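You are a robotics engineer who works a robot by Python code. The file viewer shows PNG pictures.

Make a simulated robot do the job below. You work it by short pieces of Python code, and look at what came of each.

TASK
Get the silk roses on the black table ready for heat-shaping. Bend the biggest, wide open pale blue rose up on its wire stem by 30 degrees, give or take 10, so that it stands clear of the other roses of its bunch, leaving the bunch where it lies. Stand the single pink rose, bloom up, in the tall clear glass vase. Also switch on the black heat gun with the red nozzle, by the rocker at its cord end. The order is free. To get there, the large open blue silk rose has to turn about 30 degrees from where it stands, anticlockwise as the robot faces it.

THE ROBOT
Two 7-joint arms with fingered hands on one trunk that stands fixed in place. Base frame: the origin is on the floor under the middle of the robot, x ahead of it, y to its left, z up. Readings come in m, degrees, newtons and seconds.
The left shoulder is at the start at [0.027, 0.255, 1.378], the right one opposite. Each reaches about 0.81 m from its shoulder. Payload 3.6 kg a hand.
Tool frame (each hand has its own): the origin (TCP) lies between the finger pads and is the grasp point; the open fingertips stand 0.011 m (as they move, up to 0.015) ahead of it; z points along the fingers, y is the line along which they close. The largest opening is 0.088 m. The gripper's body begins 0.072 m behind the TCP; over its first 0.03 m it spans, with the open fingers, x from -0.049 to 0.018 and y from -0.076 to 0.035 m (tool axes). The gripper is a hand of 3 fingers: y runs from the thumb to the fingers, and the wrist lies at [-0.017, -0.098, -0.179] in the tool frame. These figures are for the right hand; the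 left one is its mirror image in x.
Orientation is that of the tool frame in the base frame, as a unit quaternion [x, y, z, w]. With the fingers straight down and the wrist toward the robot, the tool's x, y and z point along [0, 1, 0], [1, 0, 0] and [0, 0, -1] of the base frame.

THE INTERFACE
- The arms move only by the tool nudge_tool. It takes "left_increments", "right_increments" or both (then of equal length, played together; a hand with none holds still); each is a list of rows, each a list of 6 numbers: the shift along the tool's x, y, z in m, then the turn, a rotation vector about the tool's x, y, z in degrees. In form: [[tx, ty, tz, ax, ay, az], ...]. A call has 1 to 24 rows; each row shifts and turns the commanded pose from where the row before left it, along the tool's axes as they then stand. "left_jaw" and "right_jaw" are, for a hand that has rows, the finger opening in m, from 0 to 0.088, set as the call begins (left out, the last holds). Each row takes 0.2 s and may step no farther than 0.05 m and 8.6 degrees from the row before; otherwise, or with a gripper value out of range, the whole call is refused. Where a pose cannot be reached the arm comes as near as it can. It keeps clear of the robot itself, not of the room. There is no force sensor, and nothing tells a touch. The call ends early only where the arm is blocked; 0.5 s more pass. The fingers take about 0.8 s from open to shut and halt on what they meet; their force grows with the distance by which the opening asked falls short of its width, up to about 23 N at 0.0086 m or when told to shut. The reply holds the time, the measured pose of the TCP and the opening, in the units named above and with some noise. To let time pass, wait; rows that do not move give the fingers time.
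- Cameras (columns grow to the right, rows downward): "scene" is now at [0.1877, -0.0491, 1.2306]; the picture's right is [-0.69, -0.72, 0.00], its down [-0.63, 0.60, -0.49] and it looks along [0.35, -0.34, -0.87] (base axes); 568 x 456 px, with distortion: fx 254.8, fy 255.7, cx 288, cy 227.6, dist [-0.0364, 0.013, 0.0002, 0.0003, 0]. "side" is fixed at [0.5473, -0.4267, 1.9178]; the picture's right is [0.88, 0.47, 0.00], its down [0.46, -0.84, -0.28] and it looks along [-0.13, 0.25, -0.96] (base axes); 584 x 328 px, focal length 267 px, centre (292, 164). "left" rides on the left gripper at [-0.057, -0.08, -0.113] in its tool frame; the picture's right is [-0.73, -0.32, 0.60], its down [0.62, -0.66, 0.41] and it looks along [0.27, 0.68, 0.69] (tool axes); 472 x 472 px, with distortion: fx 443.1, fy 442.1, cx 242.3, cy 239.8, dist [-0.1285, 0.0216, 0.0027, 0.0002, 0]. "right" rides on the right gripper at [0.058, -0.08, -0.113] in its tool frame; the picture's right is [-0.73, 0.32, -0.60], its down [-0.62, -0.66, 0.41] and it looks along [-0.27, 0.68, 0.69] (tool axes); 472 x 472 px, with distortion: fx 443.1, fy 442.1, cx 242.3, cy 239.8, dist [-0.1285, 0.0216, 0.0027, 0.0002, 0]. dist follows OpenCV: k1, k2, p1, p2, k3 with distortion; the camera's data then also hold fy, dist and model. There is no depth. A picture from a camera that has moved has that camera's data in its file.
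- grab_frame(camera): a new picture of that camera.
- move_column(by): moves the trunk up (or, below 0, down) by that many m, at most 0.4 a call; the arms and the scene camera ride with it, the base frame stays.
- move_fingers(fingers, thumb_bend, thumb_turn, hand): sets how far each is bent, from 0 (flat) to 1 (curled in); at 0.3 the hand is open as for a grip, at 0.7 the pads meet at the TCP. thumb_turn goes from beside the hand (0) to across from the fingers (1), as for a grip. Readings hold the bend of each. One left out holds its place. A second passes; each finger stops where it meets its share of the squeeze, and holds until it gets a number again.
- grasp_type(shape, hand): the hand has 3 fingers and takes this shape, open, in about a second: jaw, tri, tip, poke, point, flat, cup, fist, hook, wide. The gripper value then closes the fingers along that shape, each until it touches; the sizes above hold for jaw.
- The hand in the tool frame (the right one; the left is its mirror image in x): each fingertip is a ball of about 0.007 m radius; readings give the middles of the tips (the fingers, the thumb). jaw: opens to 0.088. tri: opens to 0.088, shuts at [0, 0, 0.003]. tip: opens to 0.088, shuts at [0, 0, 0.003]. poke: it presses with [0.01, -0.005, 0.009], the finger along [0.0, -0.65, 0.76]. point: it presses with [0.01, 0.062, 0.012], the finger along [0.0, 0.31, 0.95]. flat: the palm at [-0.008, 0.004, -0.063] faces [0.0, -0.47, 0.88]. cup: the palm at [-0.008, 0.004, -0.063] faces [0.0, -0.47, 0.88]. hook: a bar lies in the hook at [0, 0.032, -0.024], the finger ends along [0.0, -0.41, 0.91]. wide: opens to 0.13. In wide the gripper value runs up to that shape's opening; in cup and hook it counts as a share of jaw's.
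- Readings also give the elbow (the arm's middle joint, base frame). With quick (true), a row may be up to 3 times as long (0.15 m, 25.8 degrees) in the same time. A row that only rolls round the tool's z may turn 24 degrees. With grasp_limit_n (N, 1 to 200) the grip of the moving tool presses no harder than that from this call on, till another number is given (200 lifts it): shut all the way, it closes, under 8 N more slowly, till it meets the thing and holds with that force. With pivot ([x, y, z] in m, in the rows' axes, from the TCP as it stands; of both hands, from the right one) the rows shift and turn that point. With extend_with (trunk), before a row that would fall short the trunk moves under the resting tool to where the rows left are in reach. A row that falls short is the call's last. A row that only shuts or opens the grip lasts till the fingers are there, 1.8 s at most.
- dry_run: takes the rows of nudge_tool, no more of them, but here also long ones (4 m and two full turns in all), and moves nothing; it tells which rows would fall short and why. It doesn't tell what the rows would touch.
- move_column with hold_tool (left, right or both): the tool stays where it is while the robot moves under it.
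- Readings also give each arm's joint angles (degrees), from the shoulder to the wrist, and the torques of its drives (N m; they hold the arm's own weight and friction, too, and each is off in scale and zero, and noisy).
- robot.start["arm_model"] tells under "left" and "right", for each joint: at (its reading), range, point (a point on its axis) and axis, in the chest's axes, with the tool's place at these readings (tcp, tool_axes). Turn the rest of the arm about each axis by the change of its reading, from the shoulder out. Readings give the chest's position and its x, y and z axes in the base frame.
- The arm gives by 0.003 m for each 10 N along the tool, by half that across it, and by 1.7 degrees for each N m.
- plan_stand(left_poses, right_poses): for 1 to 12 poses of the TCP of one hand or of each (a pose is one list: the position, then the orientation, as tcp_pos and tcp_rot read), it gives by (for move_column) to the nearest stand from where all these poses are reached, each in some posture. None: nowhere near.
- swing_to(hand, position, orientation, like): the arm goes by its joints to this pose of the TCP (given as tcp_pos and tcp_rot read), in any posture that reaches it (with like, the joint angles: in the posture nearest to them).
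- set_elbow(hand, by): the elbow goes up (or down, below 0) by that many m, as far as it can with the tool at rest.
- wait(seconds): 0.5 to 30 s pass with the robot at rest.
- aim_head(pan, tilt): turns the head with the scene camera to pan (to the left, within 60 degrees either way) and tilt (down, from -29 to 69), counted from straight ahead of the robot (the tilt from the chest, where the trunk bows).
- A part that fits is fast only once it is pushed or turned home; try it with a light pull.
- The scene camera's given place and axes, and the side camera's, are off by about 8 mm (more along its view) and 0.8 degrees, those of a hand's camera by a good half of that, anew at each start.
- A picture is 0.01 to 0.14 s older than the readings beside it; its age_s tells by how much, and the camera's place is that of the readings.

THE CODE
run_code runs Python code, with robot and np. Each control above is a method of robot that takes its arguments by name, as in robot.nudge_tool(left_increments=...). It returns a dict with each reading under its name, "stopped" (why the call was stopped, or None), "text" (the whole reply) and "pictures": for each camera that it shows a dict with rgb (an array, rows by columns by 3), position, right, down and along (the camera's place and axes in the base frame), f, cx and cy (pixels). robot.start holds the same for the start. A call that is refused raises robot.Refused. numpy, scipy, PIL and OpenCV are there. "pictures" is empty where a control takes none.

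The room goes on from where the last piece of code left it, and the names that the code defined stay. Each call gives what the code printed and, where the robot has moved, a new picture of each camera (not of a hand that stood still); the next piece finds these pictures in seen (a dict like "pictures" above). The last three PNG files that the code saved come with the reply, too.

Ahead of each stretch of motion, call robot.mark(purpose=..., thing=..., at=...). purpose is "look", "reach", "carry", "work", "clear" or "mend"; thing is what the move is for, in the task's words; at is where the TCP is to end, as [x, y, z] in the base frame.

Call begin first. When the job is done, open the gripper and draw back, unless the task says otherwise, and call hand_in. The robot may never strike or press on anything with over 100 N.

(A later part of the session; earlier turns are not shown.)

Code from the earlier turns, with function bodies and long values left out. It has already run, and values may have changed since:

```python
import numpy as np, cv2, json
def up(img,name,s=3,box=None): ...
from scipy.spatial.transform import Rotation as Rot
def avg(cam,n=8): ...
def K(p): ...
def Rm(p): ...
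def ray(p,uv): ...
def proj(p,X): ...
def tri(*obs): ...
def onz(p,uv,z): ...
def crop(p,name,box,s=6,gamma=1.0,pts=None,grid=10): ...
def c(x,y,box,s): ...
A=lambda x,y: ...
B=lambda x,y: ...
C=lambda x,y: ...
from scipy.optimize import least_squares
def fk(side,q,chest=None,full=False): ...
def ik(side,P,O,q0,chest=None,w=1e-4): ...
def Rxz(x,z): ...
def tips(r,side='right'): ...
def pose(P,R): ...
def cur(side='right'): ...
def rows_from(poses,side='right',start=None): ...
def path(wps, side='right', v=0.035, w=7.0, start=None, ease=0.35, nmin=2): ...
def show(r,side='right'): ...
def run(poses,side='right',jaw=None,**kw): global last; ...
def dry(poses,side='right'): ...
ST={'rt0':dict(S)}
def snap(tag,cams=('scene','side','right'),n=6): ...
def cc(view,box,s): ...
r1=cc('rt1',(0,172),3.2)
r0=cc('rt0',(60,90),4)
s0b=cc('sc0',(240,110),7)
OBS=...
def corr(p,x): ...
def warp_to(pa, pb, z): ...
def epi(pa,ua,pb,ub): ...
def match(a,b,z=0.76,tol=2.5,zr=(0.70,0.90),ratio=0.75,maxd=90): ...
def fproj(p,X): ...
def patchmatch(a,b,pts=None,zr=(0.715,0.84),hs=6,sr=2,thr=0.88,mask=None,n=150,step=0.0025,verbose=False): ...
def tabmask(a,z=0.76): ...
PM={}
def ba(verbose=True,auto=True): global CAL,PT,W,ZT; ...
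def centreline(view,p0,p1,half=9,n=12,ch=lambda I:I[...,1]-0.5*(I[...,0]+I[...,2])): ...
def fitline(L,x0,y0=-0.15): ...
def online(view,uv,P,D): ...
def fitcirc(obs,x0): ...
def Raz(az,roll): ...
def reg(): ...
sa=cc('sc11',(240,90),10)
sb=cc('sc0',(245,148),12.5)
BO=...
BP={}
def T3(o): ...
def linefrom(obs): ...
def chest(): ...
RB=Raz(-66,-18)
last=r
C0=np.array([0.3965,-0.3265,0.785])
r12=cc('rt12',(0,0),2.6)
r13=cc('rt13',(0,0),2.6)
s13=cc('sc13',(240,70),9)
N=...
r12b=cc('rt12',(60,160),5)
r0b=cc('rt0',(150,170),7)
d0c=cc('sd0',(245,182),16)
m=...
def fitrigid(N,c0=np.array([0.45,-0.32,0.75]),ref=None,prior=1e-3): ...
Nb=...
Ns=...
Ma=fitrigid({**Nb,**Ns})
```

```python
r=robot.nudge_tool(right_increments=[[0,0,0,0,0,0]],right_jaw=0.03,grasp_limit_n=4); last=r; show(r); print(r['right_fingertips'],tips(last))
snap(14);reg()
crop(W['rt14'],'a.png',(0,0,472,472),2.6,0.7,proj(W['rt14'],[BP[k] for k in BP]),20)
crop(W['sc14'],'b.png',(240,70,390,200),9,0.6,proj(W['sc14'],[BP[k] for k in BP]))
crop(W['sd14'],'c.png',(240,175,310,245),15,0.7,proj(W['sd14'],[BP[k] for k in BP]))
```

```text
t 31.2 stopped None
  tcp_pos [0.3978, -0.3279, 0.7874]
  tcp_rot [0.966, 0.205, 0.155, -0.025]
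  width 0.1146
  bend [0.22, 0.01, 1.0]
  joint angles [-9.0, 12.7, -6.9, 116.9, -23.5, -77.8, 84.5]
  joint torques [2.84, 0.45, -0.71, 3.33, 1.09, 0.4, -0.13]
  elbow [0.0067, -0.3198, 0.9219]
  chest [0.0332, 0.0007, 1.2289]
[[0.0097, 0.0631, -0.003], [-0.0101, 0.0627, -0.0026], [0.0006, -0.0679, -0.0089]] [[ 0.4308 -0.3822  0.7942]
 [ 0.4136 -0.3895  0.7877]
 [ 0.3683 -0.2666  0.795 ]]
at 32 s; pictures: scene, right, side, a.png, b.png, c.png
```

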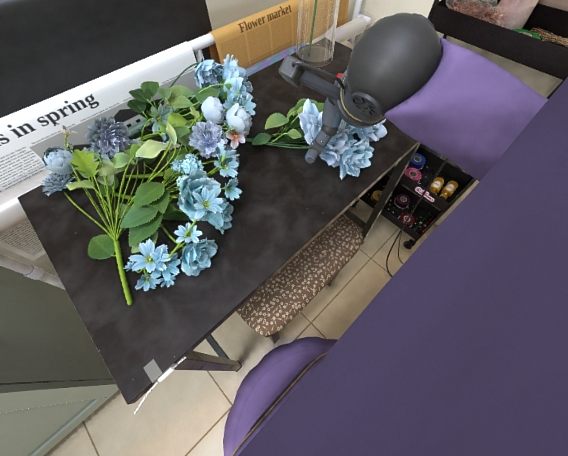

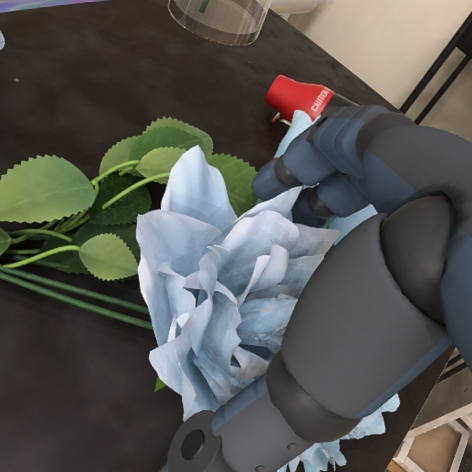

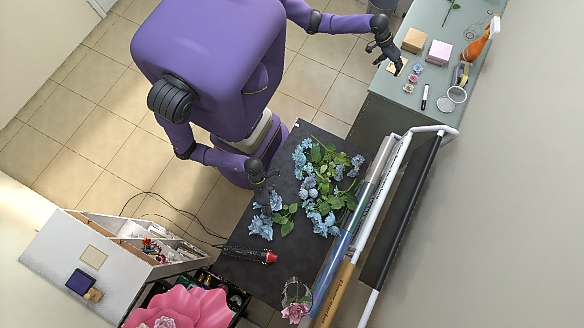

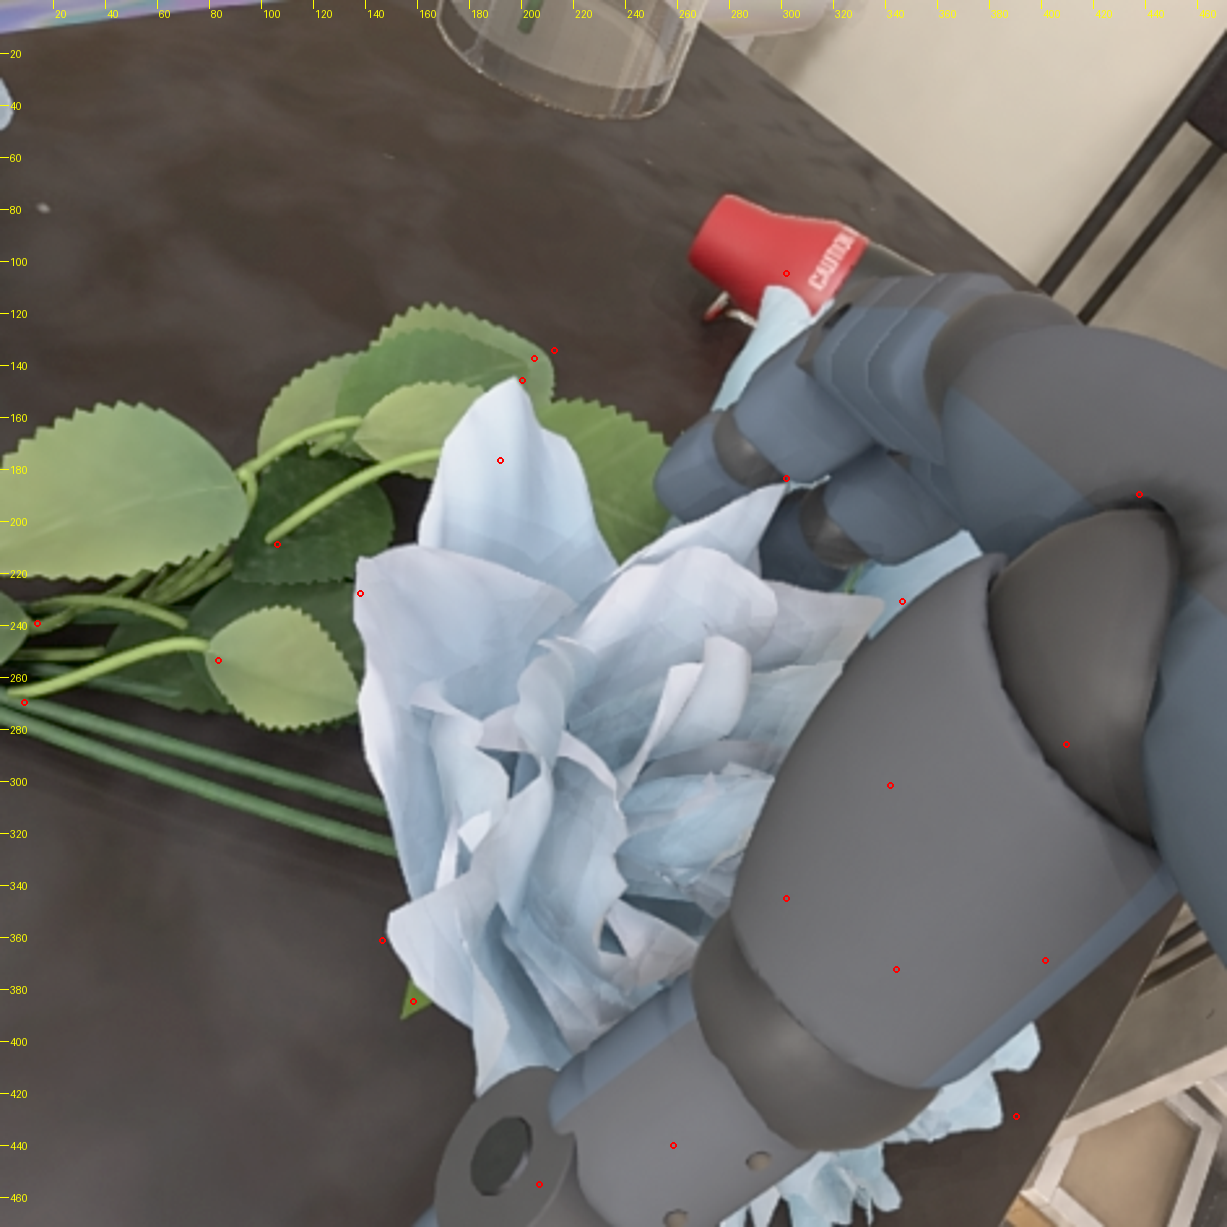

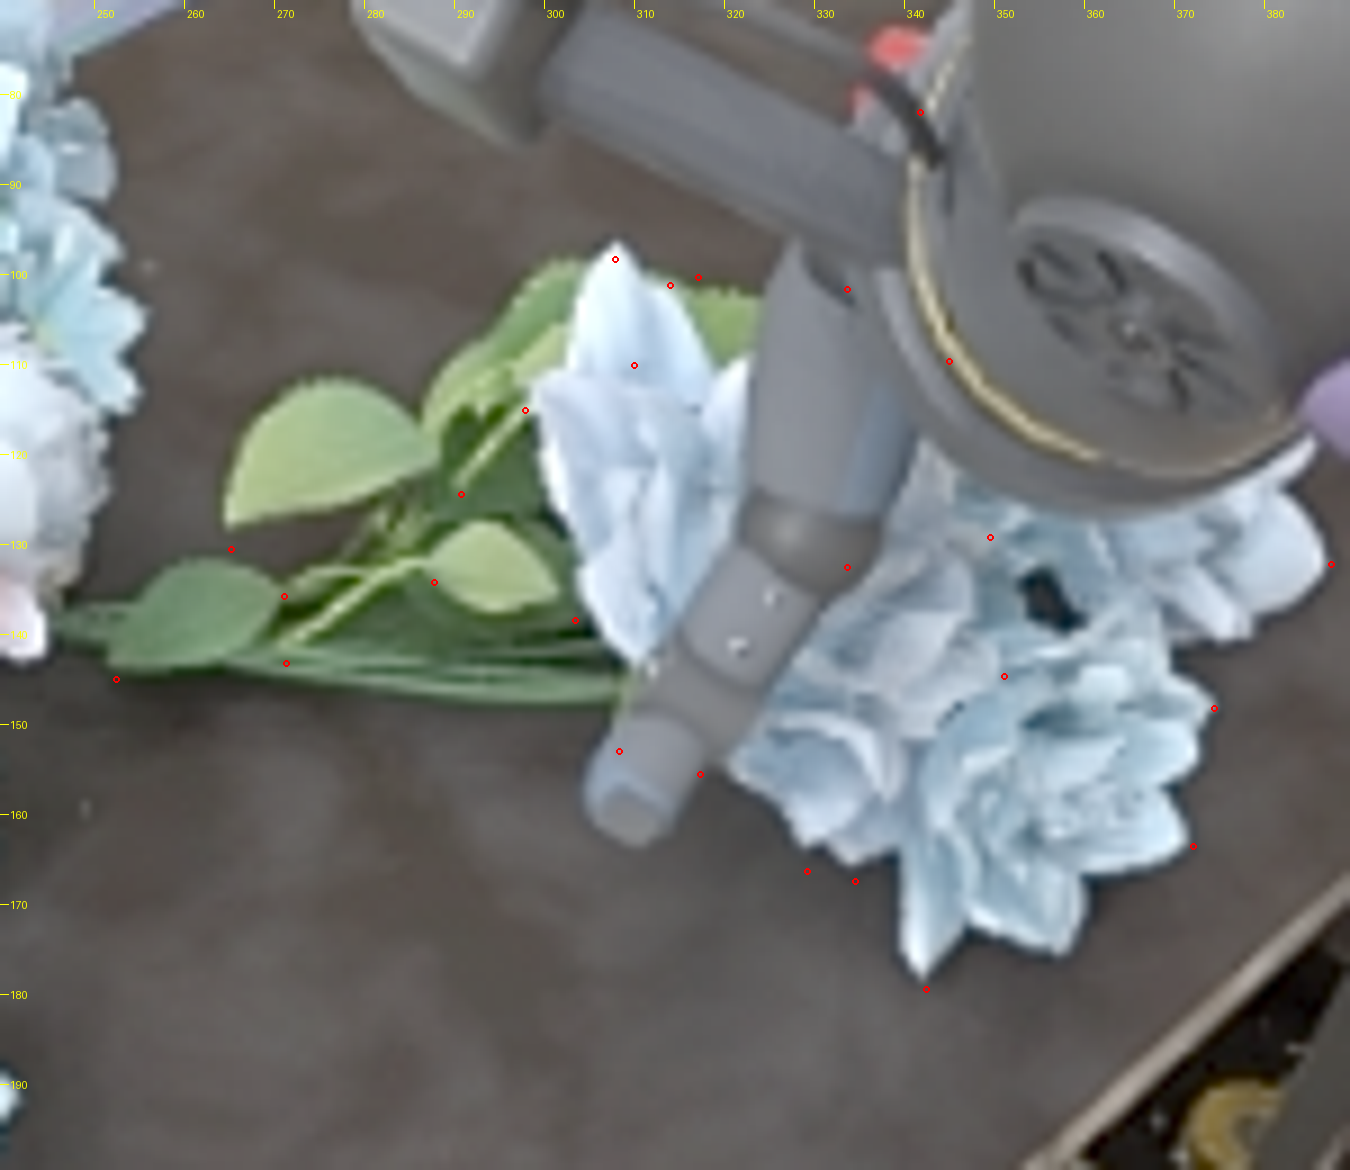

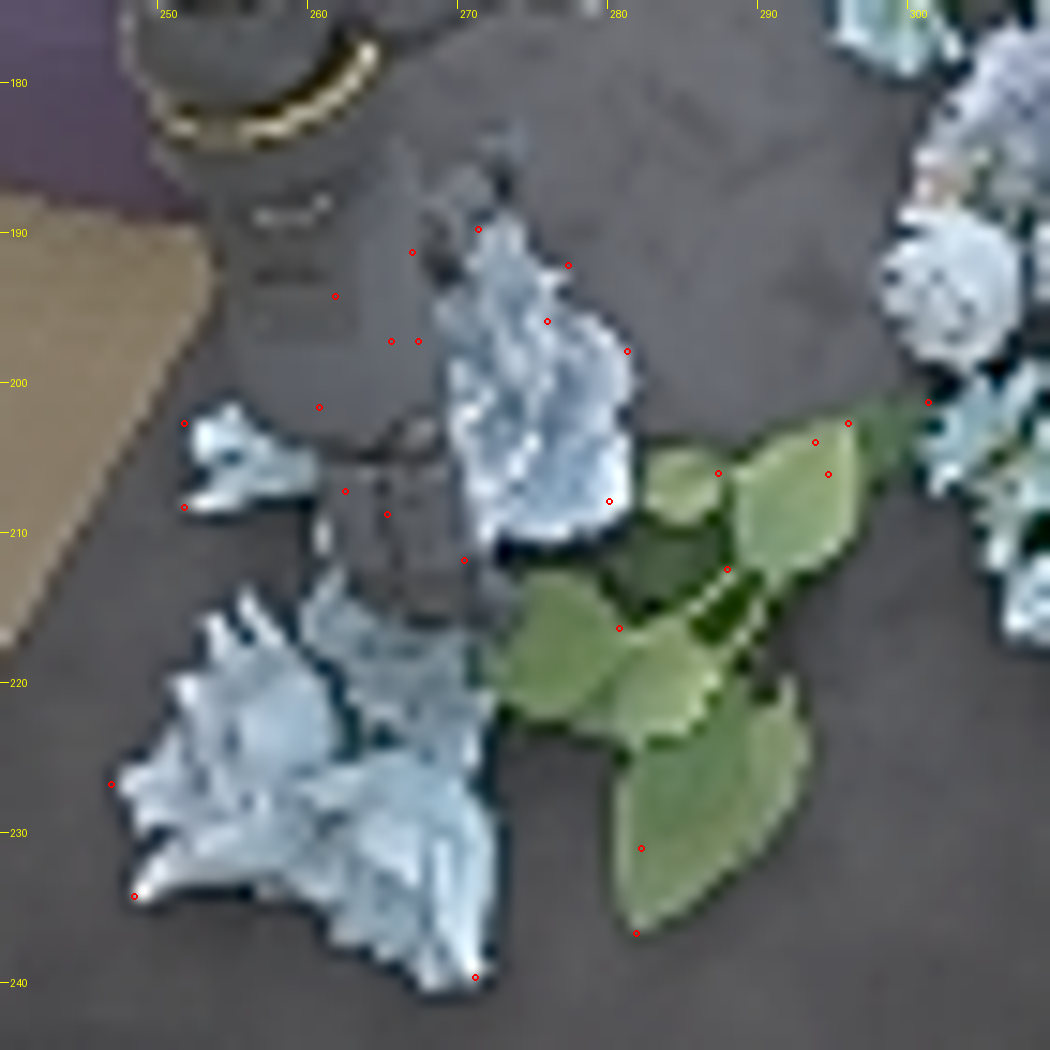

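```python
def jac(q,side='right'):
    P,O=fk(side,q,chest());J=np.zeros((6,7))
    for i in range(7):
        d=np.array(q,float);d[i]+=.01;p,o=fk(side,d,chest());J[:3,i]=(p-P)/np.radians(.01);J[3:,i]=Rot.from_matrix(o@O.T).as_rotvec()/np.radians(.01)
    return J
def force(a,b):
    J=jac(b['right_joint angles']);dt=np.array(b['right_joint torques'])-np.array(a['right_joint torques'])
    return np.linalg.lstsq(J[:3].T,-dt,rcond=None)[0],np.linalg.lstsq(J.T,-dt,rcond=None)[0]
print(force(ST['rt13'],ST['rt14']))
C1=C0+[-0.002,-0.001,0.0095]
robot.mark(purpose='reach',thing='biggest, wide open pale blue rose',at=list(map(float,C1)))
# the commanded pose is still C0/RB
rows=rows_from([(C0+.5*(C1-C0),RB),(C1,RB),(C1,RB)],start=(C0,RB))
r=robot.nudge_tool(right_increments=rows); last=r; show(r); print(r['right_fingertips'],tips(last))
snap(15);reg();print(force(ST['rt13'],last))
crop(W['rt15'],'a.png',(0,0,472,472),2.6,0.7,proj(W['rt15'],[BP[k] for k in BP]),20)
crop(W['sc15'],'b.png',(240,70,390,200),9,0.6,proj(W['sc15'],[BP[k] for k in BP]))
```

```text
(array([-4.1901, -2.4775,  5.6919]), array([-4.8383, -0.9204,  4.006 , -0.6538, -0.7687, -0.4996]))
t 33.2 stopped None
  tcp_pos [0.3951, -0.3272, 0.7955]
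  tcp_rot [0.966, 0.207, 0.153, -0.034]
  width 0.0957
  bend [0.31, 0.07, 1.0]
  joint angles [-9.1, 13.1, -6.3, 118.6, -21.5, -78.9, 83.3]
  joint torques [2.84, 2.12, 1.14, 4.55, -0.38, 0.1, -0.06]
  elbow [0.006, -0.3202, 0.9242]
  chest [0.0334, -0.0003, 1.2267]
[[0.01, 0.0513, 0.0025], [-0.01, 0.0506, 0.0027], [-0.0008, -0.0603, -0.0033]] [[ 0.4255 -0.3698  0.7961]
 [ 0.4079 -0.3769  0.7897]
 [ 0.3687 -0.2729  0.7985]]
(array([ 0.1766,  1.2728, -0.1057]), array([-0.002 ,  1.6643, -0.5301, -0.0397, -0.2121, -0.3047]))
at 33 s; pictures: scene, right, side, a.png, b.png
```

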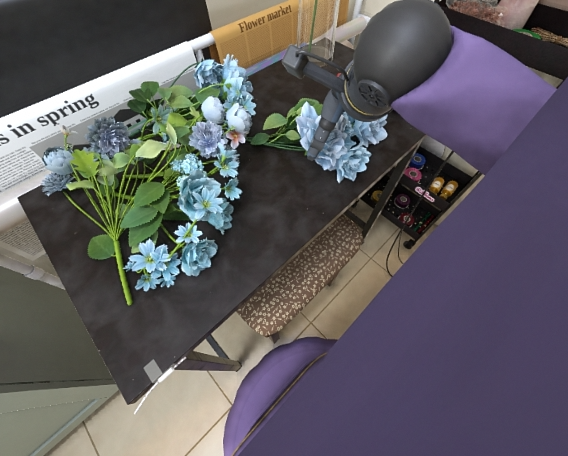

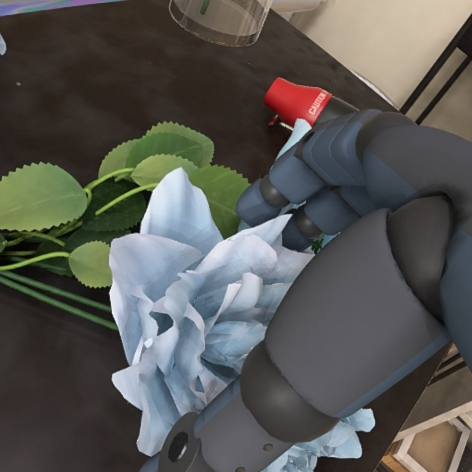

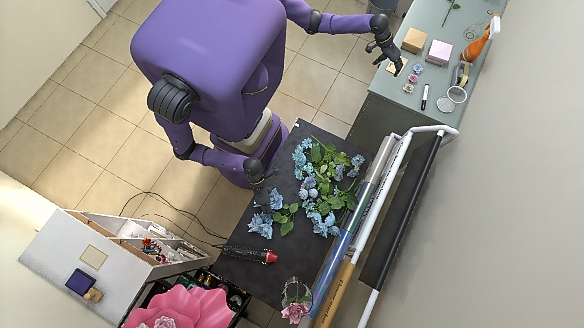

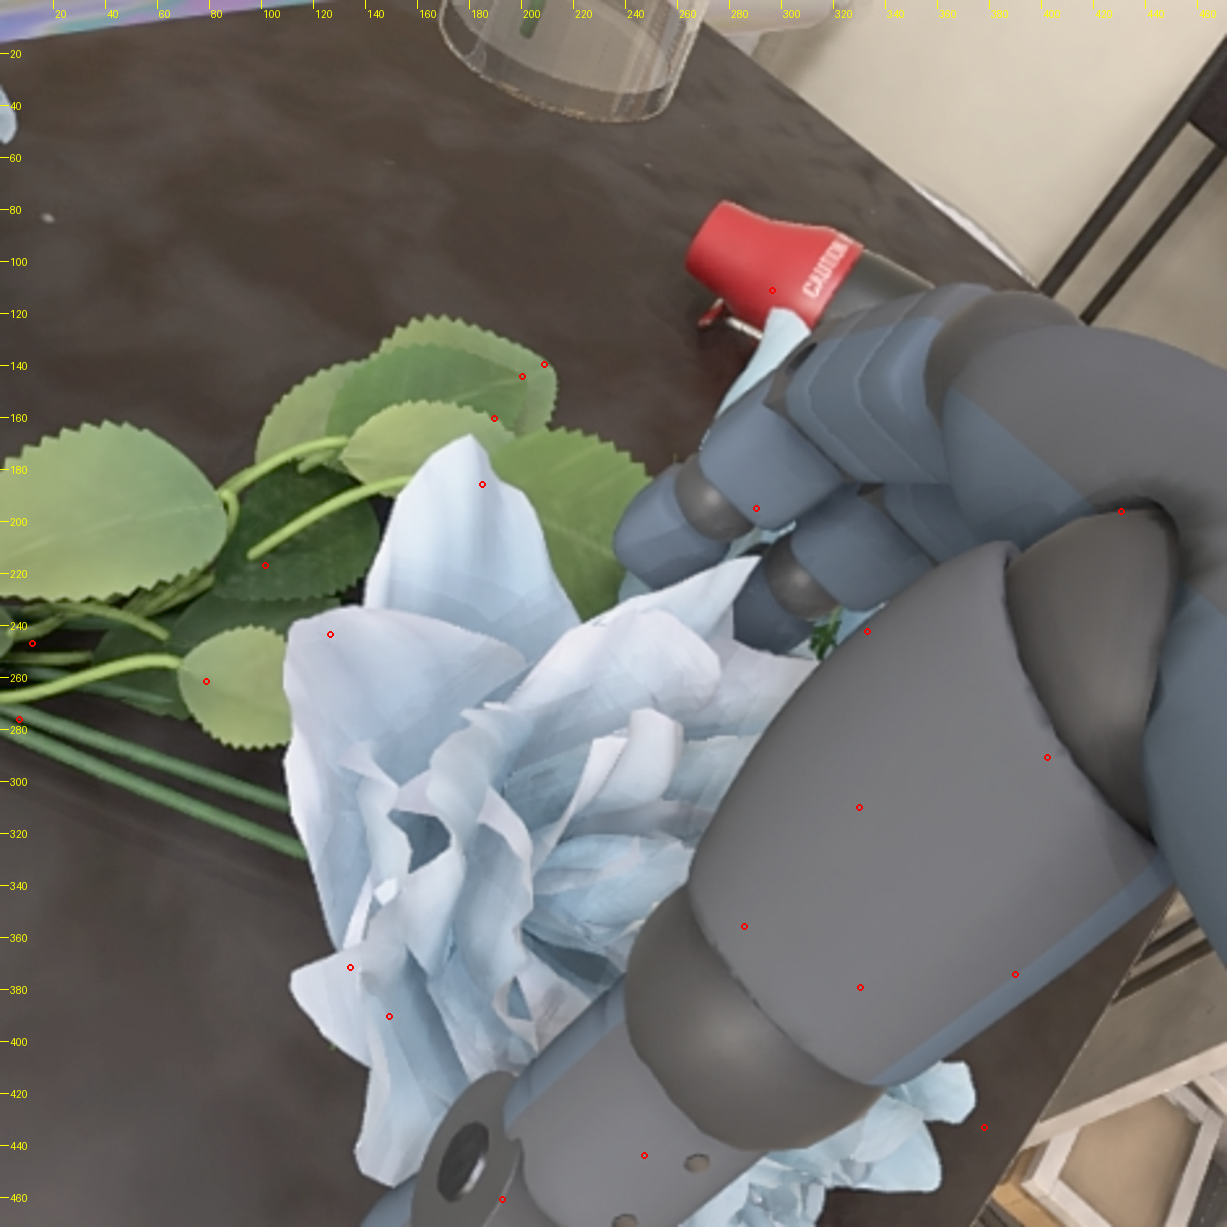

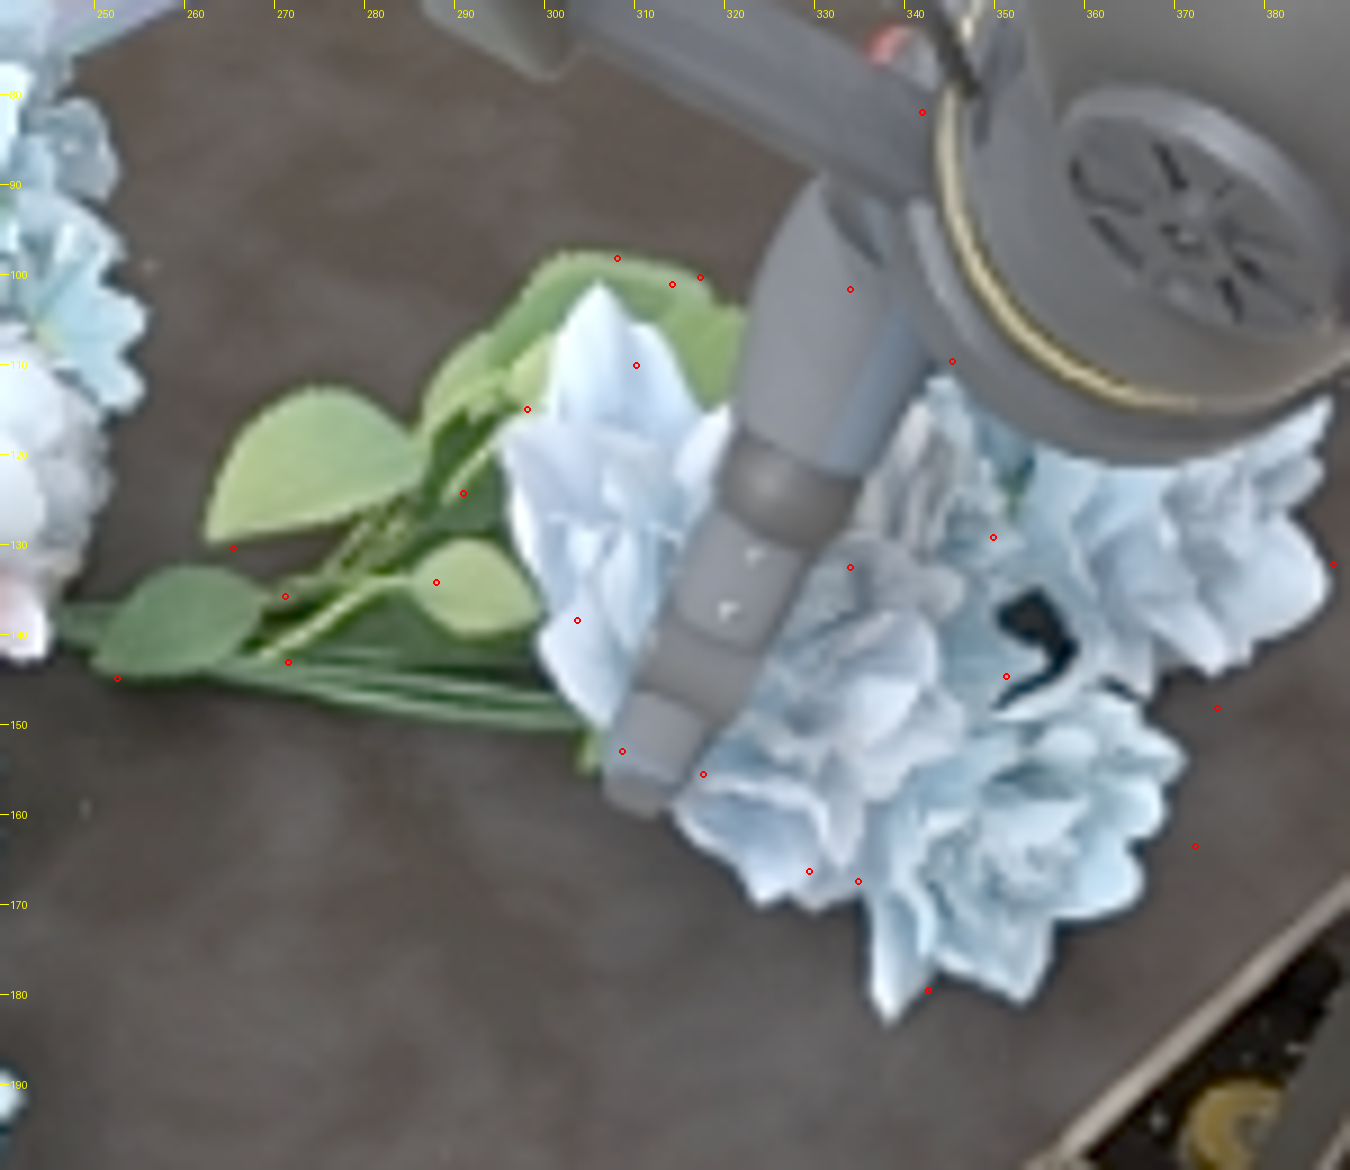

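```python
r15=cc('rt15',(0,0),2.6); s15=cc('sc15',(240,70),9)
Nb={'B1':[r15(290,626),s15(497,427)],'B2':[r15(471,434),s15(600,282)],'B6':[r15(292,980),s15(537,622)],'B3':[r15(761,557)],'B5':[s15(760,908)],'low':[s15(815,912)],'sepal':[s15(578,773)],'B7':[s15(672,812)]}
Ns={'dleaf2':[r15(12,625),s15(272,598)],'petiole':[s15(255,660)],'lf3':[r15(180,662),s15(412,584)],'pet2':[r15(249,557),s15(447,498)],'dleaf':[s15(90,665)],'lleaf':[s15(207,543)],'r2tip':[s15(890,1025)],'r2b':[s15(1187,762),r15(972,1098)],'r2c':[s15(1143,893),r15(940,1185)],'r3tip':[s15(1328,575)],'leaftip':[r15(555,378)],'leaftip2':[r15(525,385)]}
Mb=fitrigid(Nb);Ms=fitrigid(Ns);Ma=fitrigid({**Nb,**Ns})
P,R=cur()
for k in BP: print(k,Ma[0]@BP[k]+Ma[1]-BP[k],'tool',R.T@(Ma[0]@BP[k]+Ma[1]-P))
tp=(tips(last)-Ma[1])@Ma[0]; print(tp)
crop(W['rt12'],'a.png',(20,200,260,472),4.5,0.7,proj(W['rt12'],tp))
crop(W['rt0'],'b.png',(60,150,260,330),6,0.7,proj(W['rt0'],tp))
crop(W['sd0'],'c.png',(245,182,305,245),16,0.7,proj(W['sd0'],tp))
```

```text
t [ 0.0008  0.0058 -0.0016] rot [ 2.6421  0.2676 -3.3235] |rot| 4.3 sd [0.0018 0.0024 0.0013] [1.6 1.4 0.8] 
 res [ 0.   3.6  1.1 -1.6  0.8  1.6  1.1 -0.4 -1.  -0.   0.4  1.3 -6.4 -2.6  0.1 -2.  -0.1  0.7  1.  -0.7 -2.9 -4.1]
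t [ 0.0037  0.0041 -0.0015] rot [-0.6263 -0.9827 -4.1074] |rot| 4.3 sd [0.0008 0.0005 0.0009] [0.5 0.5 0.4] 
 res [ -0.1   0.8  -1.2  -1.5   1.6  -0.7  -1.1   3.8  -0.2   0.2  -0.3   1.8   0.2  -0.3   1.   -0.4   0.5  -0.2  -4.4  -0.3  -1.4  -1.1   2.5 -17.6
   0.7   0.4  -0.8  -0.2  -0.2   6.7   0.3  -0.6   1.1   0.3]
t [ 0.0026  0.0039 -0.0007] rot [ 0.5508 -1.6453 -3.3109] |rot| 3.7 sd [0.0004 0.0005 0.0007] [0.3 0.3 0.2] 
 res [ -0.8   5.2   0.9  -0.8   1.1   0.4   1.1  -1.4  -1.8   1.    0.1   2.8  -5.4  -4.1  -0.4  -1.3  -0.5  -0.2   0.8  -1.   -3.3  -2.5  -0.1   1.1
  -0.9  -1.9   1.9  -1.1   0.1   4.3   0.6  -0.1   0.3   2.1   0.7  -0.4   0.9  -0.9   1.3  -0.8  -2.8  -0.1  -0.6  -0.4   2.3 -18.2   1.7   0.8
  -0.4  -1.2  -1.4   8.1  -0.9  -0.1   0.5   0.9]
B1 [ 0.0017  0.0045 -0.0012] tool [ 0.0491 -0.0122 -0.0046]
B2 [-0.0006  0.0036 -0.0011] tool [ 0.0464  0.0296 -0.0083]
B3 [-0.0022  0.0053 -0.0022] tool [ 0.0062  0.0455 -0.0126]
B4 [-0.0021  0.0068 -0.0029] tool [-0.015   0.0332 -0.0173]
B5 [ 0.0035  0.0093 -0.0032] tool [-0.0289 -0.0479  0.0278]
B6 [ 0.0032  0.0063 -0.0018] tool [ 0.0267 -0.0389  0.0078]
B7 [ 0.0036  0.0081 -0.0026] tool [-0.0034 -0.0515  0.0145]
B8 [ 0.0001  0.0092 -0.0038] tool [-0.0484 -0.0006  0.0103]
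B9 [-0.0012  0.008  -0.0034] tool [-0.0369  0.024   0.0041]
sepal [ 0.0035  0.0067 -0.002 ] tool [ 0.0091 -0.0286  0.0406]
low [ 0.0028  0.0093 -0.0034] tool [-0.0423 -0.0251  0.0476]
r2tip [ 0.0034  0.0107 -0.004 ] tool [-0.0623 -0.0396  0.0503]
dleaf [0.0063 0.0007 0.0015] tool [ 0.1079 -0.0106  0.1012]
dleaf2 [0.004  0.0016 0.0007] tool [0.0829 0.0122 0.0825]
lleaf [0.0042 0.0014 0.0008] tool [ 0.0935 -0.0001  0.0648]
petiole [0.0047 0.0021 0.0005] tool [0.077  0.002  0.0889]
Bc [ 0.0009  0.0078 -0.0029] tool [-0.0117 -0.0161 -0.0081]
r3tip [-0.0056  0.0101 -0.0051] tool [-0.1169  0.1037  0.0314]
r4tip [-0.007   0.0026 -0.0016] tool [0.0032 0.1556 0.0159]
lf3 [ 0.0028  0.0031 -0.0003] tool [0.0551 0.0137 0.0628]
pet2 [ 0.0015  0.0023 -0.0001] tool [0.0582 0.0412 0.0638]
leafbase [-0.0009  0.0031 -0.0009] tool [0.0363 0.0605 0.0326]
leaftip [-0.0041  0.001  -0.0004] tool [0.0323 0.143  0.0661]
leaftip2 [-0.0032  0.0014 -0.0005] tool [0.0371 0.1199 0.0547]
r5tip [-0.0083  0.008  -0.0045] tool [-0.0866  0.1356 -0.0133]
r2b [-0.0017  0.0108 -0.0049] tool [-0.092   0.0262  0.017 ]
r2c [-0.0001  0.0117 -0.005 ] tool [-0.0981  0.0007  0.027 ]
[[ 0.4274 -0.3747  0.7981]
 [ 0.4101 -0.3829  0.7923]
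 [ 0.3653 -0.2813  0.8013]]
at 33 s; pictures: a.png, b.png, c.png
```

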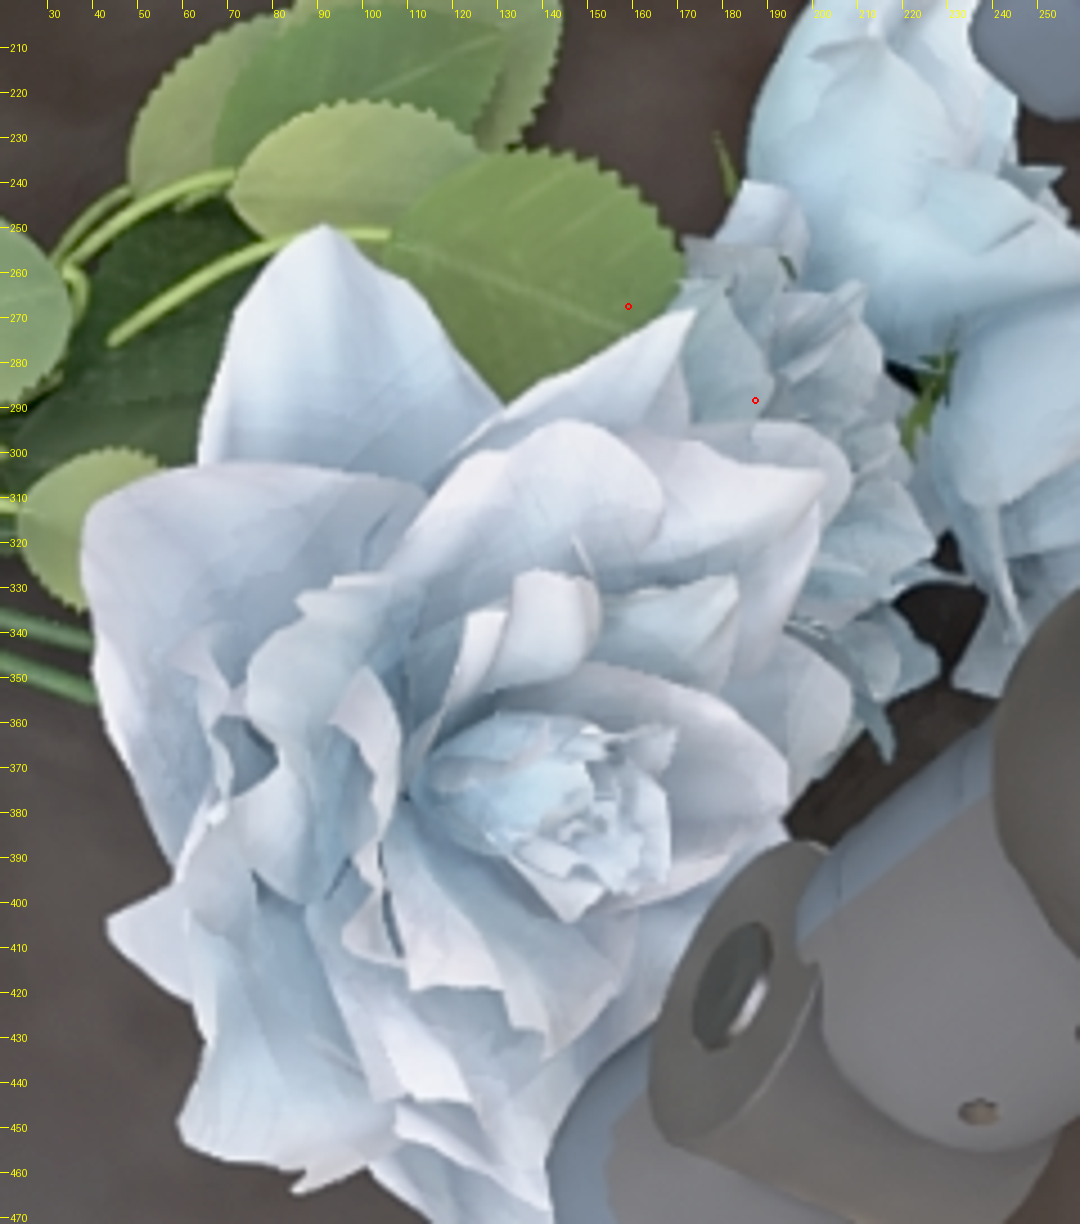

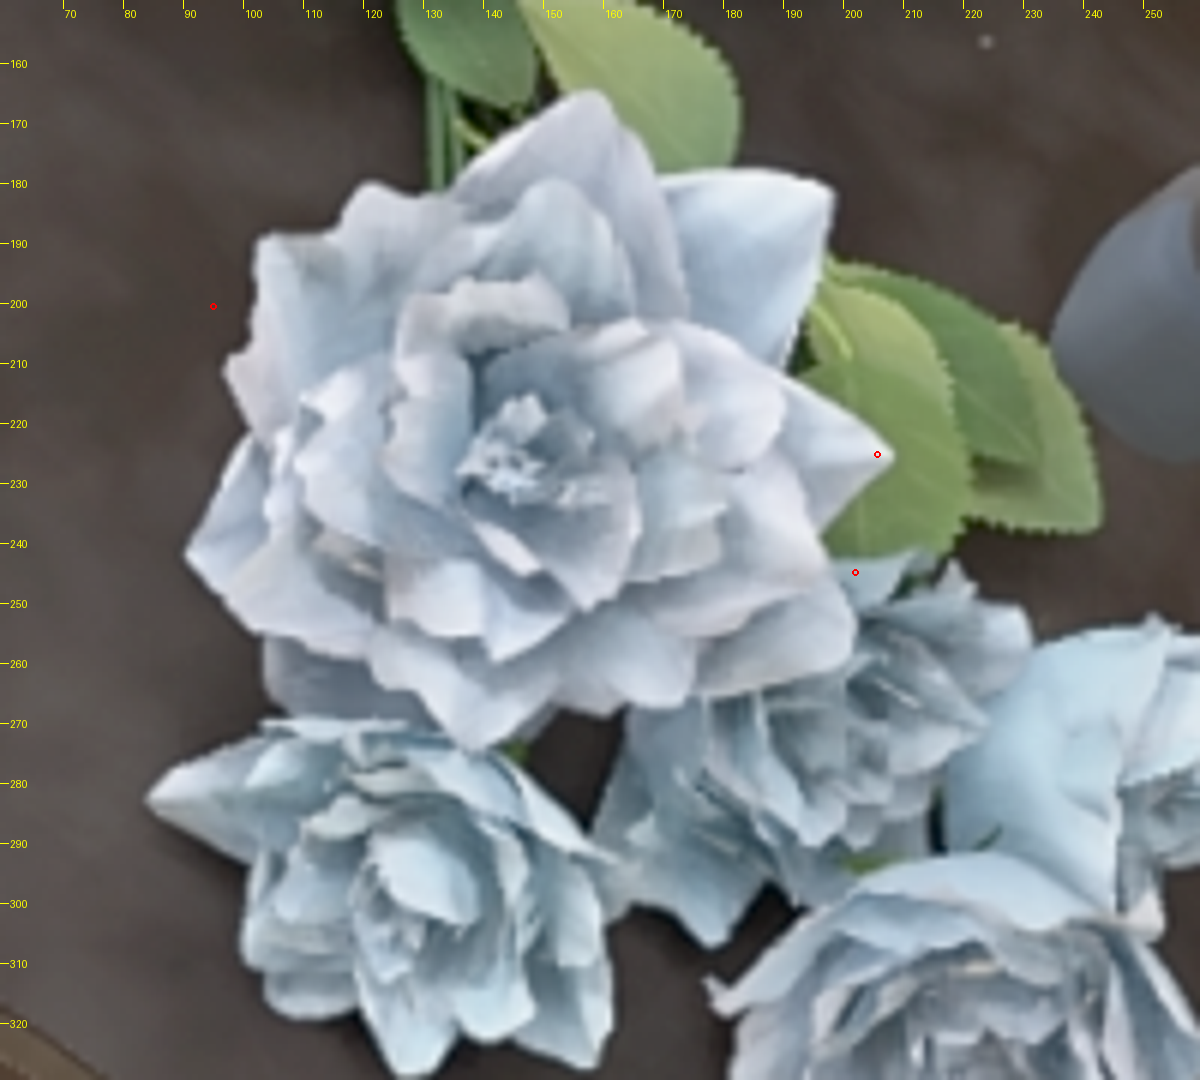

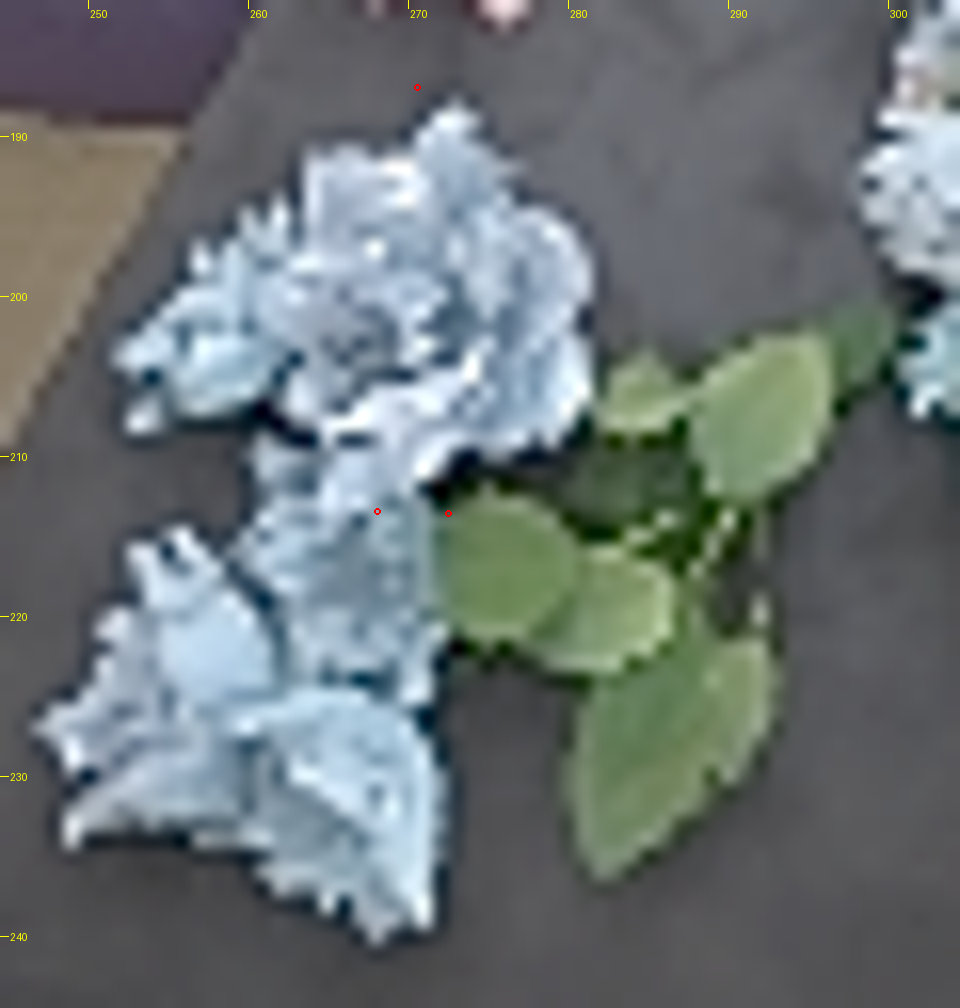

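```python
H=np.array([0.535,-0.255,0.727]); AX=np.array([-0.45,0.893,0]);AX/=np.linalg.norm(AX)
def bent(a,P=C1,R=RB,H=H):
    Q=Rot.from_rotvec(AX*np.radians(a)).as_matrix(); return H+Q@(P-H),Q@R
print(bent(12),bent(32))
print(robot.dry_run(right_increments=rows_from([bent(a) for a in range(4,41,4)],start=(C1,RB)))['text'])
robot.mark(purpose='work',thing='biggest, wide open pale blue rose',at=list(map(float,bent(31)[0])))
rows=rows_from([bent(a) for a in (1.5,4,7,10,12)],start=(C1,RB))
r=robot.nudge_tool(right_increments=rows,grasp_limit_n=7); last=r; show(r); print(r['right_fingertips'])
snap(16);reg();print(force(ST['rt13'],last))
def mv(M,keys): return [M[0]@BP[k]+M[1] for k in keys]
crop(W['rt16'],'a.png',(0,0,472,472),2.6,0.7,proj(W['rt16'],mv(Ms,Ns)),20)
crop(W['sc16'],'b.png',(240,70,390,200),9,0.6,proj(W['sc16'],mv(Ms,Ns)))
```

```text
(array([ 0.4101, -0.3196,  0.8259]), array([[ 0.9077,  0.4077,  0.0997],
       [ 0.4064, -0.9131,  0.0337],
       [ 0.1048,  0.01  , -0.9944]])) (array([ 0.4479, -0.3006,  0.868 ]), array([[ 0.8862,  0.4132, -0.2097],
       [ 0.3956, -0.9103, -0.1222],
       [-0.2413,  0.0254, -0.9701]]))
every row is in reach
right fingertips at the last pose, as now bent (base frame): [[0.496, -0.333, 0.876], [0.479, -0.341, 0.883], [0.443, -0.236, 0.882]]
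t 34.9 stopped None
  tcp_pos [0.4103, -0.3182, 0.8254]
  tcp_rot [0.976, 0.21, 0.053, -0.01]
  width 0.0521
  bend [0.55, 0.38, 0.98]
  joint angles [2.1, 11.4, -10.0, 117.4, -24.5, -97.7, 73.2]
  joint torques [5.82, 1.14, 1.12, 4.95, -0.45, 0.29, 0.01]
  elbow [0.0675, -0.3095, 0.9214]
  chest [0.0339, -0.0003, 1.2267]
[[0.0098, 0.0235, 0.0034], [-0.0102, 0.0234, 0.0024], [-0.001, -0.0451, 0.0021]]
(array([-5.3482,  0.1554, -0.7054]), array([-8.2921, -1.5394, -3.6925,  0.2078, -1.6681,  0.7587]))
at 35 s; pictures: scene, right, side, a.png, b.png
```

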